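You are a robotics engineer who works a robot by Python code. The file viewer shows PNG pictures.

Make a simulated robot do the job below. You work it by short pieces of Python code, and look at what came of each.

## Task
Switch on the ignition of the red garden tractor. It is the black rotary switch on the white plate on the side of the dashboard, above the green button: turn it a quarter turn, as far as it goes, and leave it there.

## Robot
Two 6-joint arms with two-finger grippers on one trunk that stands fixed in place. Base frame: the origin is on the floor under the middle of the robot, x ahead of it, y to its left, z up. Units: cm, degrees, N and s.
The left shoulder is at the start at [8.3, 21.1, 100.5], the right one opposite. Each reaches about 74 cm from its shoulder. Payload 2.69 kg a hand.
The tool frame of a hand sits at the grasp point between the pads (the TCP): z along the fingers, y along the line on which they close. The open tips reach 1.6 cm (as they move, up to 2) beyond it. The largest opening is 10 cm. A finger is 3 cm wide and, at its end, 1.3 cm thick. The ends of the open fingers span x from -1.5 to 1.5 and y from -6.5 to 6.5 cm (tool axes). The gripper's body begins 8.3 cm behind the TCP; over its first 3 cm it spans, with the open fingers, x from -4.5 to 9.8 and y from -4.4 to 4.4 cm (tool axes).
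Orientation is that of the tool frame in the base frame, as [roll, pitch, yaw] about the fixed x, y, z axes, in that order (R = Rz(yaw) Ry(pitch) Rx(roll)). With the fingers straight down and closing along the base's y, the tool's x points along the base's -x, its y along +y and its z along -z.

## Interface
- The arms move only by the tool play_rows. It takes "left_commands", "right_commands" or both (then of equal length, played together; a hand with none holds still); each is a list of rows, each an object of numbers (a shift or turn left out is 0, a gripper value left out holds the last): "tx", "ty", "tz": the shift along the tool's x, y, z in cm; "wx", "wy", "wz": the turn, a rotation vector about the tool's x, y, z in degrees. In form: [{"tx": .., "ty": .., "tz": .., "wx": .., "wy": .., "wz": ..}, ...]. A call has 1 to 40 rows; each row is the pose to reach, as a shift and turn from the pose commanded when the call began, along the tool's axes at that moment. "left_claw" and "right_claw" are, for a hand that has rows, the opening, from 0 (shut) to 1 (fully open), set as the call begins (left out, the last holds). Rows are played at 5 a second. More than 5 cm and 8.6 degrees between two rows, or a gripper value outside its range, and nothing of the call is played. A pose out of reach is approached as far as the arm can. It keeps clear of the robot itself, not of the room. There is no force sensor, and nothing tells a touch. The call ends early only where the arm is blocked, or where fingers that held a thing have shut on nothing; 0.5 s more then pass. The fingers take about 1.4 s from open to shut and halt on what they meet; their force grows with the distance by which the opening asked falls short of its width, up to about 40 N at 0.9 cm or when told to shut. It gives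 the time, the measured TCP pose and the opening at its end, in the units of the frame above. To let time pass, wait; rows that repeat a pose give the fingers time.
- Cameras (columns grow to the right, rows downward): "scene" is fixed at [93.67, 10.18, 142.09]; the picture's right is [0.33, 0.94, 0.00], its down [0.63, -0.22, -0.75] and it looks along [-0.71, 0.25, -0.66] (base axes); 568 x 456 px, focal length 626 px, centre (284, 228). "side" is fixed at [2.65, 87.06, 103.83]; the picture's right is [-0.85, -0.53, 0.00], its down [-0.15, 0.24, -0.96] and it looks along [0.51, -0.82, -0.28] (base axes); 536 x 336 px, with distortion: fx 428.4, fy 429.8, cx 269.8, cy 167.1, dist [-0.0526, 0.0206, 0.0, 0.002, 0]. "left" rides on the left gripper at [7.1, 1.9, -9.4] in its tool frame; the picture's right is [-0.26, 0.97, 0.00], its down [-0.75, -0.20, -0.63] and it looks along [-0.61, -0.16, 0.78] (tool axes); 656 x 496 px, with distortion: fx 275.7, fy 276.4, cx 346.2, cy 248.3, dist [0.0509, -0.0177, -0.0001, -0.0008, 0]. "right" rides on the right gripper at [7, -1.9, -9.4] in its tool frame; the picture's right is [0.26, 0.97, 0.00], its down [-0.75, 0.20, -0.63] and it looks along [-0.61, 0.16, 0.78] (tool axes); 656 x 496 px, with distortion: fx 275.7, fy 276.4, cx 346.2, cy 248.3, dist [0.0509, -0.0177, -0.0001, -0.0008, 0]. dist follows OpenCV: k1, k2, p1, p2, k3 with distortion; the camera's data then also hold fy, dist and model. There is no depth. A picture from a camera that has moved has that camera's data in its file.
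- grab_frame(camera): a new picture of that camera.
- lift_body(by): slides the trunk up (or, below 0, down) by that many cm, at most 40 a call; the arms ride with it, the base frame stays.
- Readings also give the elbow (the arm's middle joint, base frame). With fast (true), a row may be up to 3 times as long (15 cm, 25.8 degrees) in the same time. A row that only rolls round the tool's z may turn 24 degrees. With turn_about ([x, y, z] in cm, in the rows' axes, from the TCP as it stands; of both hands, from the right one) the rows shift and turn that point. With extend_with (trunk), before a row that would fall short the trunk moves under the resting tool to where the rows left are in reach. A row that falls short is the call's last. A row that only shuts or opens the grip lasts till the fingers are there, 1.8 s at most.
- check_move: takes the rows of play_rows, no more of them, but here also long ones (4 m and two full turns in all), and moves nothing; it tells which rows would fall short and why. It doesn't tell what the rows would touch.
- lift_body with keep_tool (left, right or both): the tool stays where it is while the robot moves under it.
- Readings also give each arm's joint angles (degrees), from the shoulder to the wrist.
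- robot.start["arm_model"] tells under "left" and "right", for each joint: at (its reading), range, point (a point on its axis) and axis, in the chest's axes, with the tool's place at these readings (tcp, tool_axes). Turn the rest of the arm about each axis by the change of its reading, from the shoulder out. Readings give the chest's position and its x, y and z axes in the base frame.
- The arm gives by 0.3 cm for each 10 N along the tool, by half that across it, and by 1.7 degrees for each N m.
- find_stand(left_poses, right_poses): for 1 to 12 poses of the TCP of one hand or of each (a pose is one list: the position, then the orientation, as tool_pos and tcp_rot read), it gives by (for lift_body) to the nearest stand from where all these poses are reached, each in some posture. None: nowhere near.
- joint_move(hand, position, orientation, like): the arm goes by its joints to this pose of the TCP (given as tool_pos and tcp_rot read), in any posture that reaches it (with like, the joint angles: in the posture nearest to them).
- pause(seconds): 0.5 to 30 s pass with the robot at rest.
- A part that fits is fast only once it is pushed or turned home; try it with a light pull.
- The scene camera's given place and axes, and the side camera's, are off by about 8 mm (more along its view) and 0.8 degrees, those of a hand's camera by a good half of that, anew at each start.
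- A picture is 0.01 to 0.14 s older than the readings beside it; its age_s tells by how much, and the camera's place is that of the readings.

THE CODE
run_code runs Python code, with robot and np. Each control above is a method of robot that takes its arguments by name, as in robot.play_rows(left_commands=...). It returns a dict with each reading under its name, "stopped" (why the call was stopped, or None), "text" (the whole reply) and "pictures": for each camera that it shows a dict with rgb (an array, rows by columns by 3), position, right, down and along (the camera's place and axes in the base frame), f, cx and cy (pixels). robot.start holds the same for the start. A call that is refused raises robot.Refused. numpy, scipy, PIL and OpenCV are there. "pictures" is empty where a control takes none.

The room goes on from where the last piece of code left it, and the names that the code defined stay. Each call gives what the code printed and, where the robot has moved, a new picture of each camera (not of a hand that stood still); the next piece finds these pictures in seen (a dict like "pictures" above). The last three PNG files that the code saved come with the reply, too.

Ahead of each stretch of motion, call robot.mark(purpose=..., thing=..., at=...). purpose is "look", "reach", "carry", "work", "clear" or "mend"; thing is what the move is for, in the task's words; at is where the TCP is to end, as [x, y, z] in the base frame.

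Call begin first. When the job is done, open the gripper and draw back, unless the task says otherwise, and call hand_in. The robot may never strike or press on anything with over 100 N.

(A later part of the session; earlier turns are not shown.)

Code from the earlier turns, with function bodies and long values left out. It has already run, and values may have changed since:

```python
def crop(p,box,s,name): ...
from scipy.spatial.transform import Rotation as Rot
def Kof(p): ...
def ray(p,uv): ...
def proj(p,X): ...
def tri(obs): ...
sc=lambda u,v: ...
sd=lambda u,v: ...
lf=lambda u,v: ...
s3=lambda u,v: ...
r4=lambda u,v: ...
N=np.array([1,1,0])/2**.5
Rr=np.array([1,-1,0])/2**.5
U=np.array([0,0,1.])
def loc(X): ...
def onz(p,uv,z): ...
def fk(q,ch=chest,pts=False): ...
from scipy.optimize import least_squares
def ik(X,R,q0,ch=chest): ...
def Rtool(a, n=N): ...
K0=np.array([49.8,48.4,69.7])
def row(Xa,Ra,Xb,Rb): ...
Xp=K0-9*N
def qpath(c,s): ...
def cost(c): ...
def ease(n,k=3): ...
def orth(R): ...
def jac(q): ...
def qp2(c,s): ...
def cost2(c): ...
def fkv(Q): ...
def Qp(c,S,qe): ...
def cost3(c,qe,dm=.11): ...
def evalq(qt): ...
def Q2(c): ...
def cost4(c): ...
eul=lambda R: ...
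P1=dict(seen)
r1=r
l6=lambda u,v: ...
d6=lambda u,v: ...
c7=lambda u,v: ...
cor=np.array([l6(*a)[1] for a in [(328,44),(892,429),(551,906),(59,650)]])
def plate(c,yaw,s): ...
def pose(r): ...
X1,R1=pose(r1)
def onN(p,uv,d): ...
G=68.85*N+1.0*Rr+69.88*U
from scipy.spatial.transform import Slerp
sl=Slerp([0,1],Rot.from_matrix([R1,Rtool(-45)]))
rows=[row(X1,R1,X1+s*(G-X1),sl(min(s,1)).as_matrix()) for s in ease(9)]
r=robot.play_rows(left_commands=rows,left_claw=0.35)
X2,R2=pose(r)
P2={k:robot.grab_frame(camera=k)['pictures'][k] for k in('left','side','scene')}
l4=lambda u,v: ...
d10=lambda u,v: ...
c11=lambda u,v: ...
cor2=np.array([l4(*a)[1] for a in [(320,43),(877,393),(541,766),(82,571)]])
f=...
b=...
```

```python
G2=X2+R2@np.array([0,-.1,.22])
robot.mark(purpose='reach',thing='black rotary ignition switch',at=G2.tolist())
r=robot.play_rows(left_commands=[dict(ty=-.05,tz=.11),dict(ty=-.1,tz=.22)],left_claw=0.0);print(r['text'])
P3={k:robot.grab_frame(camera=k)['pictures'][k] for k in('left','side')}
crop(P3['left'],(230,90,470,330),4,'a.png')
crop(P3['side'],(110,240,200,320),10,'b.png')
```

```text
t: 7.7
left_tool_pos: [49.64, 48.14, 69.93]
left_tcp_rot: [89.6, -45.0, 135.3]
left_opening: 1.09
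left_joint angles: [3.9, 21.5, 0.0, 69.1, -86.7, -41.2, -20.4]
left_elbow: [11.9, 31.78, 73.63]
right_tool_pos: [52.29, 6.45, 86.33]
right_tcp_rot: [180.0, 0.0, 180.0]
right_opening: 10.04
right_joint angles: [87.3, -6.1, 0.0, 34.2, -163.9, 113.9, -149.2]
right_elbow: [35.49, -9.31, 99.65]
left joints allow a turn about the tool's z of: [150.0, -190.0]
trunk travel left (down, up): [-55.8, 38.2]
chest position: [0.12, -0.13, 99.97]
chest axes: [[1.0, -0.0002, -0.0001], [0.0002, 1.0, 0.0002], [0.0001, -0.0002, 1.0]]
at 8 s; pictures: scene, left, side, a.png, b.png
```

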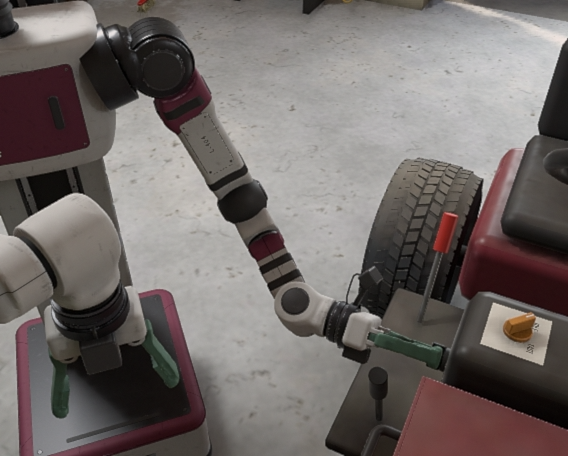

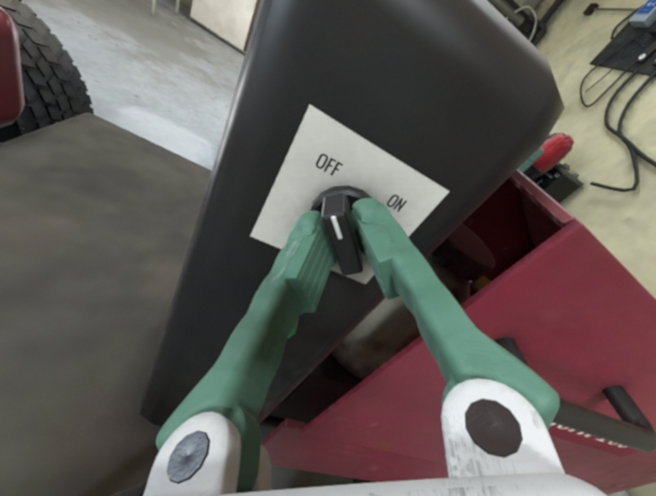

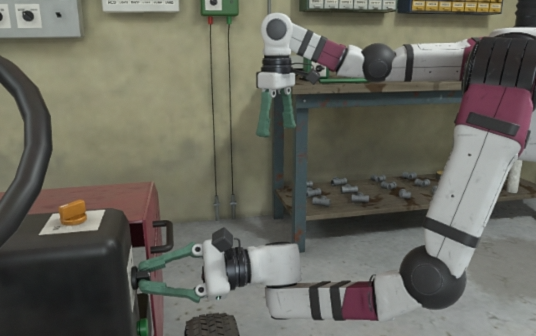

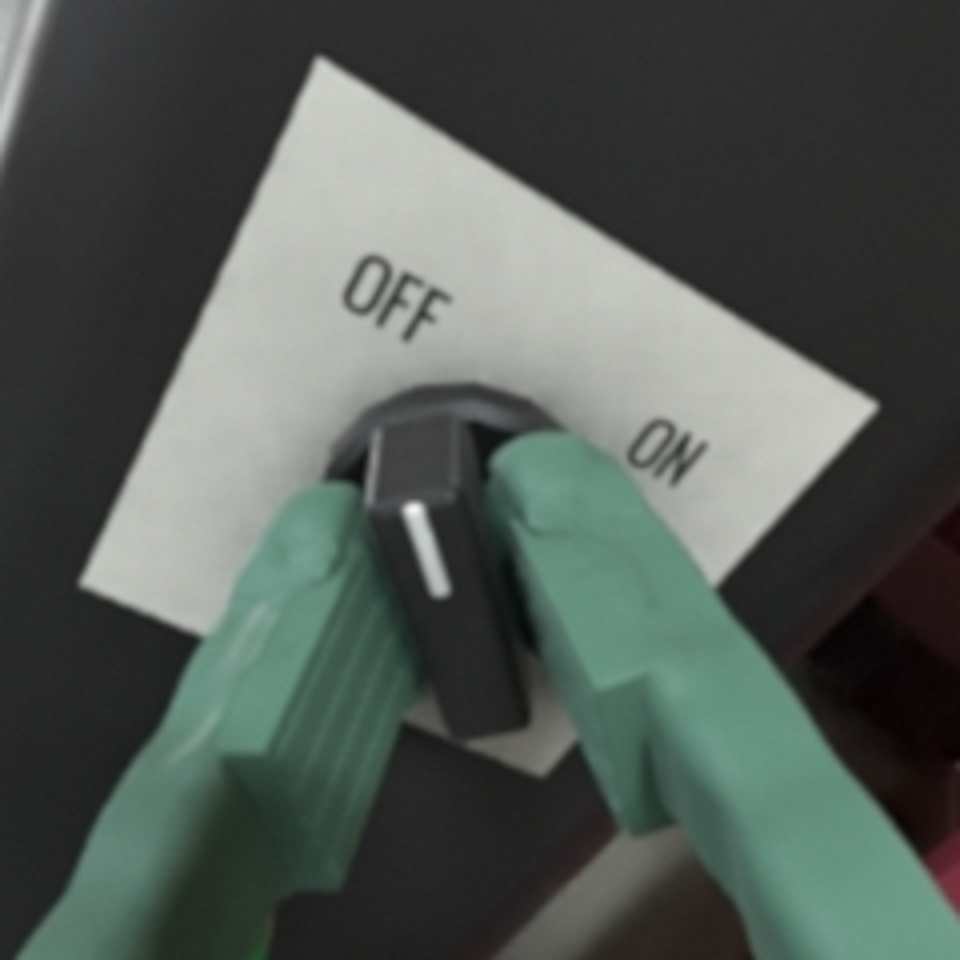

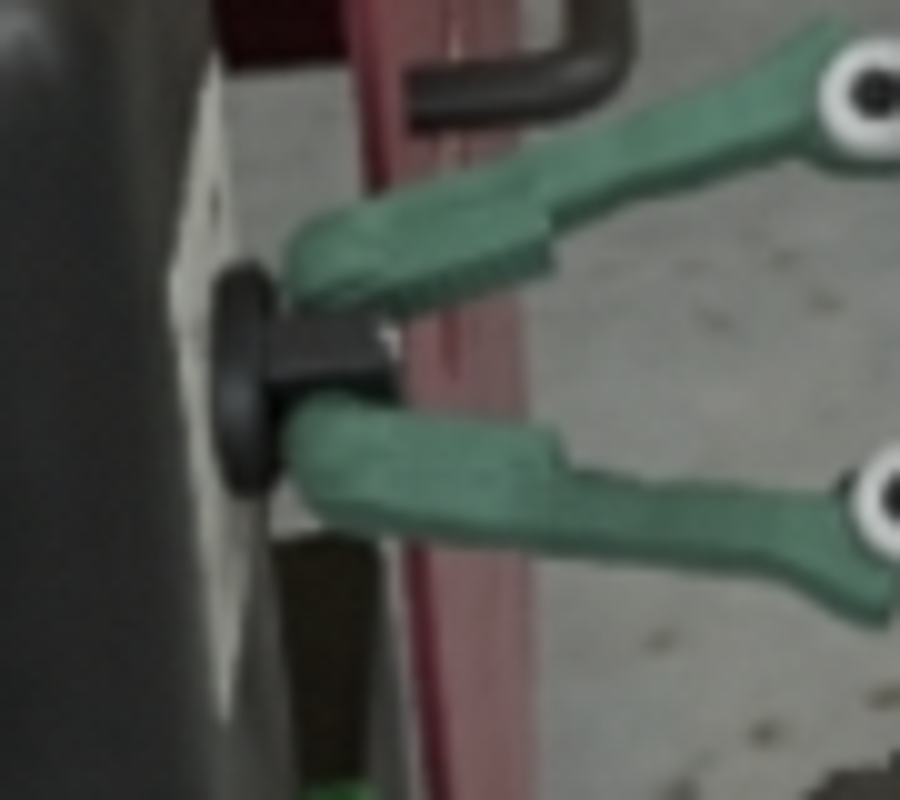

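```python
X3,R3=pose(r)
robot.mark(purpose='work',thing='black rotary ignition switch',at=X3.tolist())
r=robot.play_rows(left_commands=[dict(wz=float(92*s)) for s in ease(13)]);print(r['text'])
X4,R4=pose(r);print(row(X3,R3,X4,R4))
P4={k:robot.grab_frame(camera=k)['pictures'][k] for k in('left','side')}
crop(P4['left'],(230,90,470,330),4,'a.png')
crop(P4['side'],(110,240,200,320),10,'b.png')
```

```text
t: 10.6
left_tool_pos: [49.58, 48.34, 69.89]
left_tcp_rot: [-89.8, -44.1, -45.1]
left_opening: 1.09
left_joint angles: [3.8, 21.6, 0.0, 69.2, -86.6, -41.1, -111.4]
left_elbow: [12.13, 31.9, 73.5]
right_tool_pos: [52.26, 6.48, 86.35]
right_tcp_rot: [180.0, 0.0, 180.0]
right_opening: 10.04
right_joint angles: [87.3, -6.1, 0.0, 34.2, -163.9, 113.9, -149.2]
right_elbow: [35.49, -9.31, 99.65]
left joints allow a turn about the tool's z of: [60.0, -280.0]
trunk travel left (down, up): [-55.8, 38.2]
chest position: [0.08, -0.08, 99.96]
chest axes: [[1.0, 0.0, 0.0003], [0.0, 1.0, -0.0004], [-0.0003, 0.0004, 1.0]]
{'tx': 0.10134742927650234, 'ty': -0.15860994380919669, 'tz': 0.09885132423943413, 'wx': 0.02330090003274616, 'wy': -0.15515219709993905, 'wz': 90.89915933058329}
at 11 s; pictures: scene, left, side, a.png, b.png
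```

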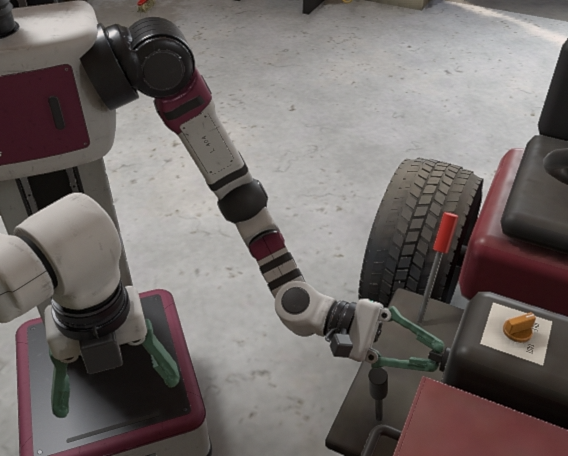

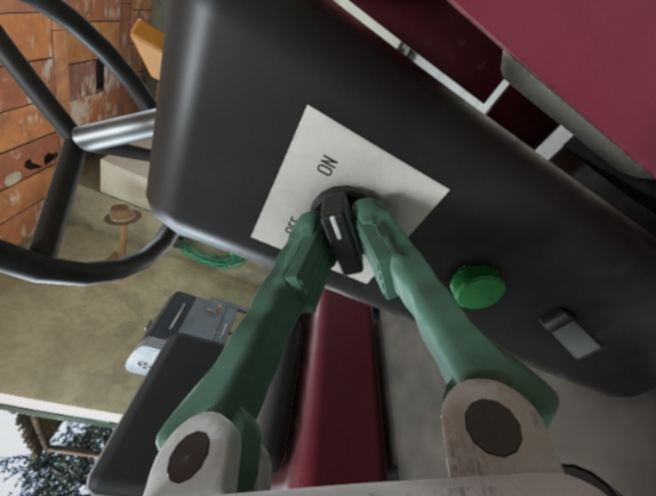

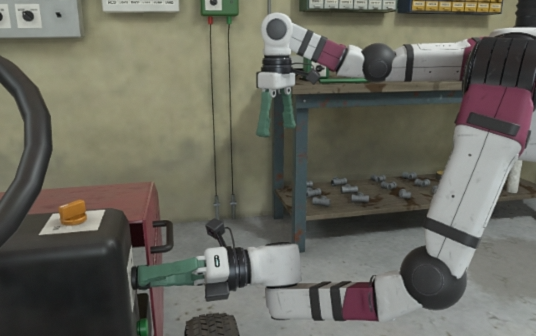

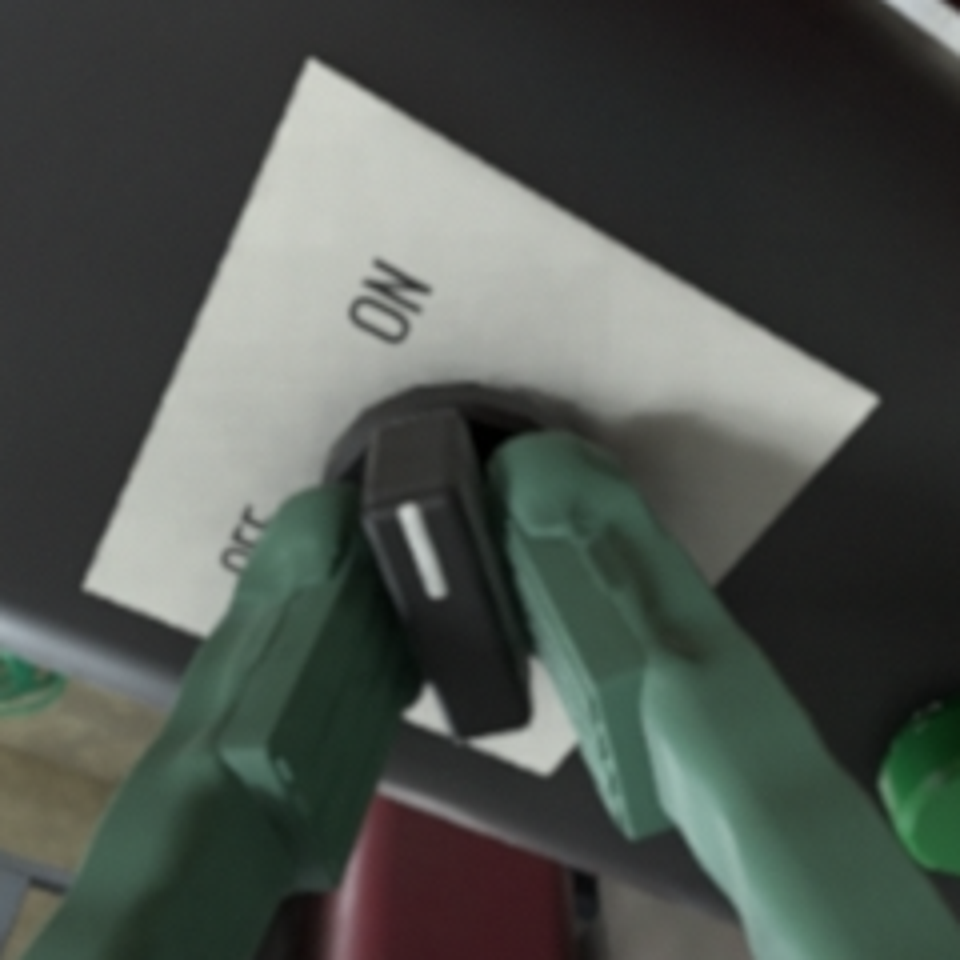

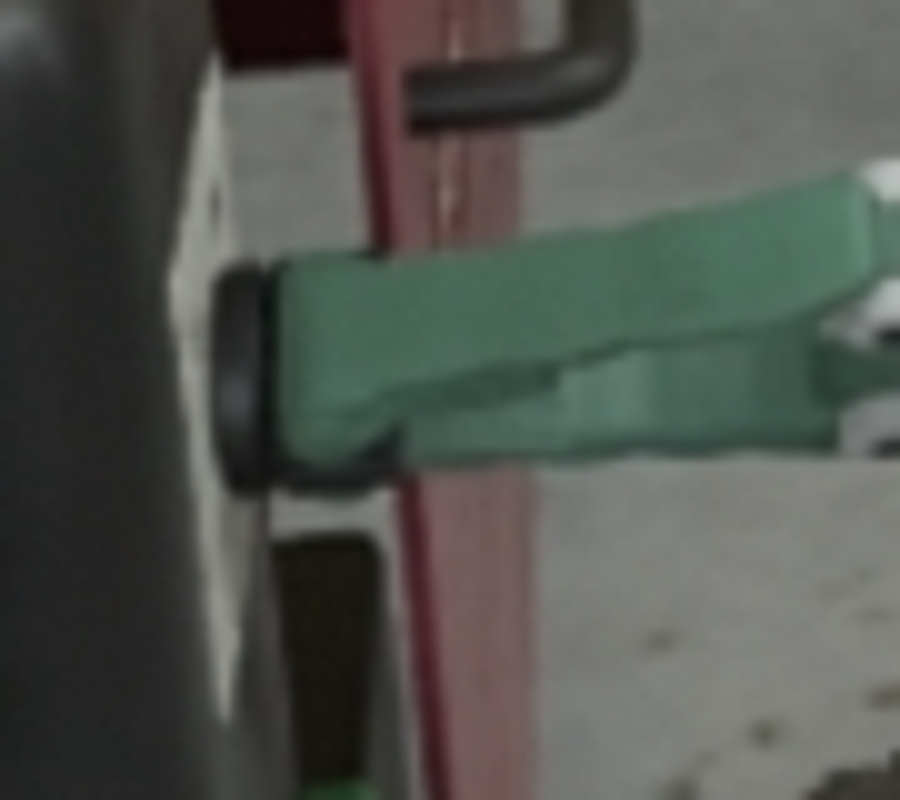

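```python
robot.mark(purpose='clear',thing='black rotary ignition switch',at=(X4-13*R4[:,2]).tolist())
r=robot.play_rows(left_commands=[dict(tz=0.0)]*3+[dict(tz=float(-13*s)) for s in ease(8)],left_claw=1.0);print(r['text'])
P5={k:robot.grab_frame(camera=k)['pictures'][k] for k in('left','side')}
crop(P5['left'],(270,60,430,220),6,'a.png')
crop(P5['side'],(20,170,220,336),5,'b.png')
```

```text
t: 14.3
left_tool_pos: [40.29, 38.81, 69.83]
left_tcp_rot: [-90.0, -43.1, -44.9]
left_opening: 10.0
left_joint angles: [-14.3, 5.0, 0.0, 92.6, -96.9, -42.2, -120.4]
left_elbow: [2.22, 23.92, 71.59]
right_tool_pos: [52.28, 6.47, 86.34]
right_tcp_rot: [180.0, 0.0, 180.0]
right_opening: 10.04
right_joint angles: [87.3, -6.1, 0.0, 34.1, -163.9, 113.9, -149.2]
right_elbow: [35.49, -9.31, 99.65]
left joints allow a turn about the tool's z of: [50.0, -290.0]
trunk travel left (down, up): [-55.8, 38.2]
chest position: [0.11, -0.12, 99.96]
chest axes: [[1.0, 0.0, 0.0], [0.0, 1.0, 0.0], [0.0, 0.0, 1.0]]
at 14 s; pictures: scene, left, side, a.png, b.png
```

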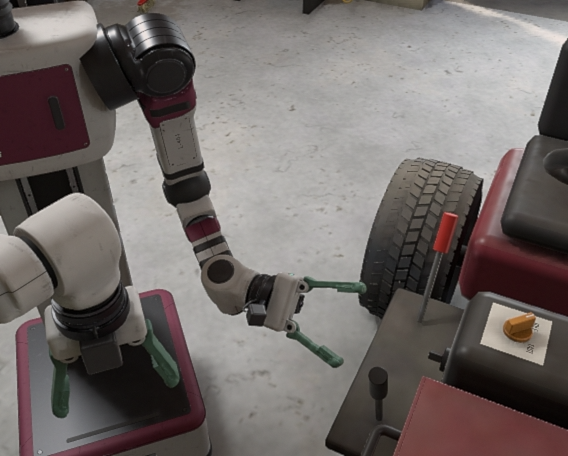

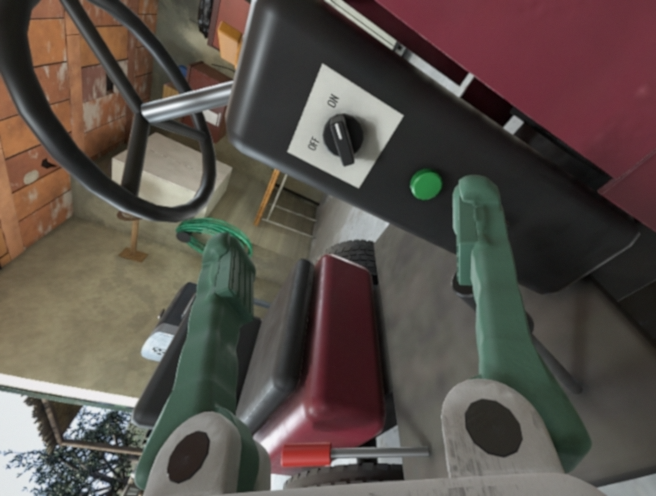

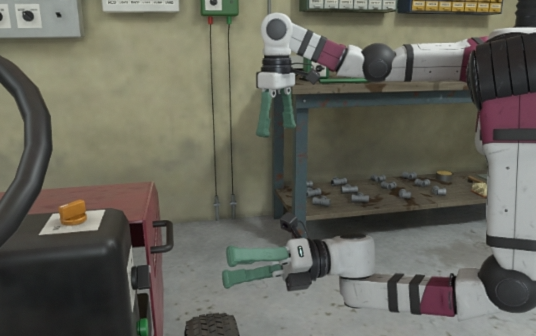

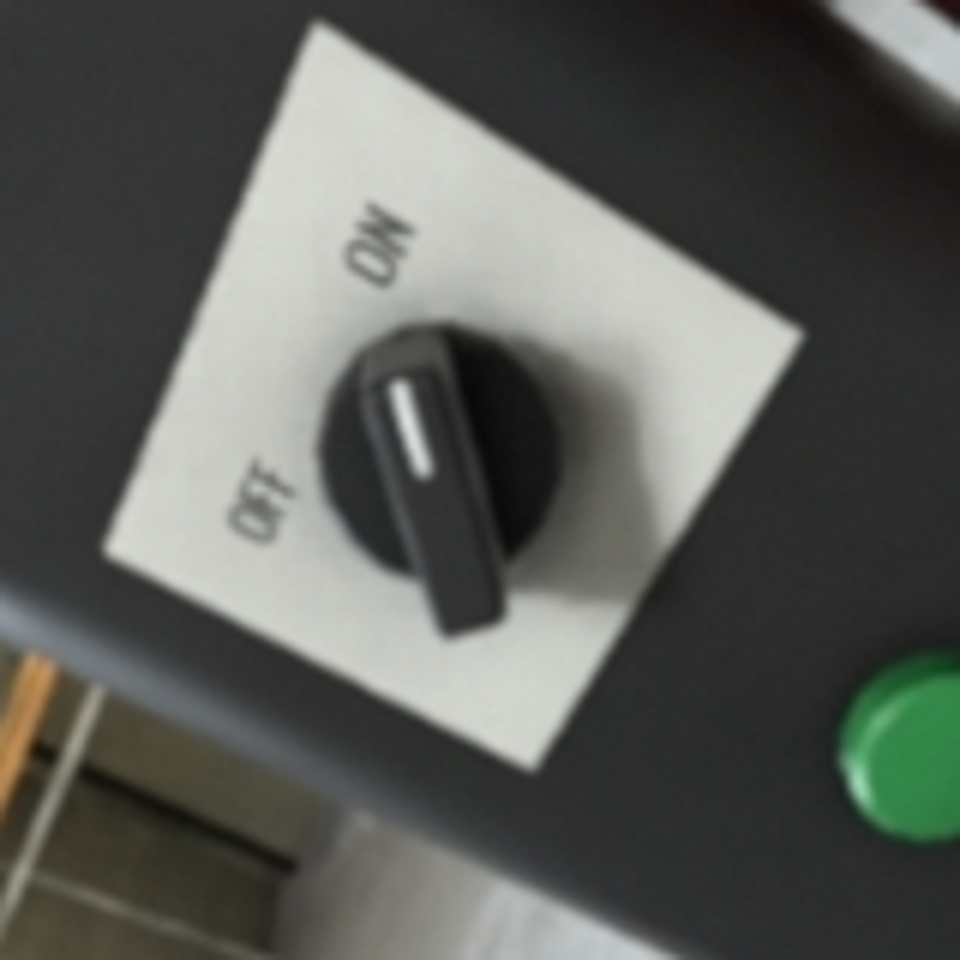

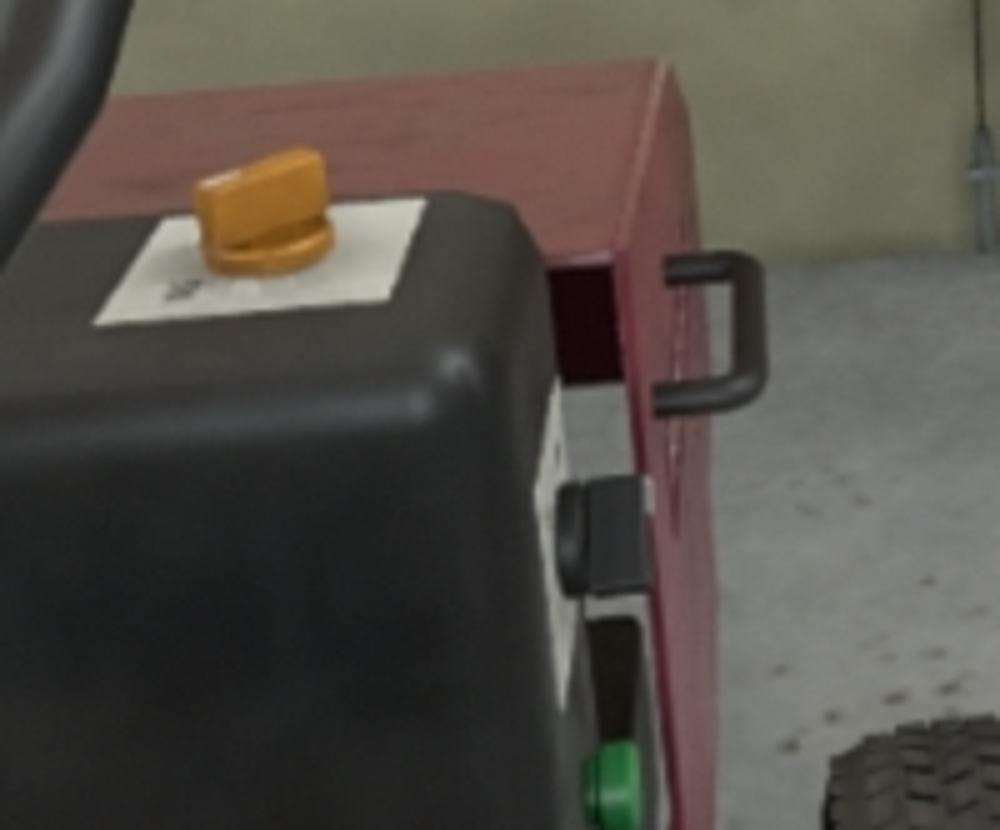

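```python
l5=lambda u,v:(P5['left'],(270+u/6-.5,60+v/6-.5))
def ang(f,a,b):
    d=loc(onN(*f(*a),68.8)-onN(*f(*b),68.8));return np.degrees(np.arctan2(d[1],d[2]))
a0=ang(l6,(420,480),(496,764));a1=ang(l5,(398,380),(476,630));print(a0,a1,a1-a0)
```

```text
-44.79061082545171 44.563337288296594 89.3539481137483
at 14 s; pictures: none, as the robot has not moved
```

Request:
hand_in()

```text
Handed in.
```

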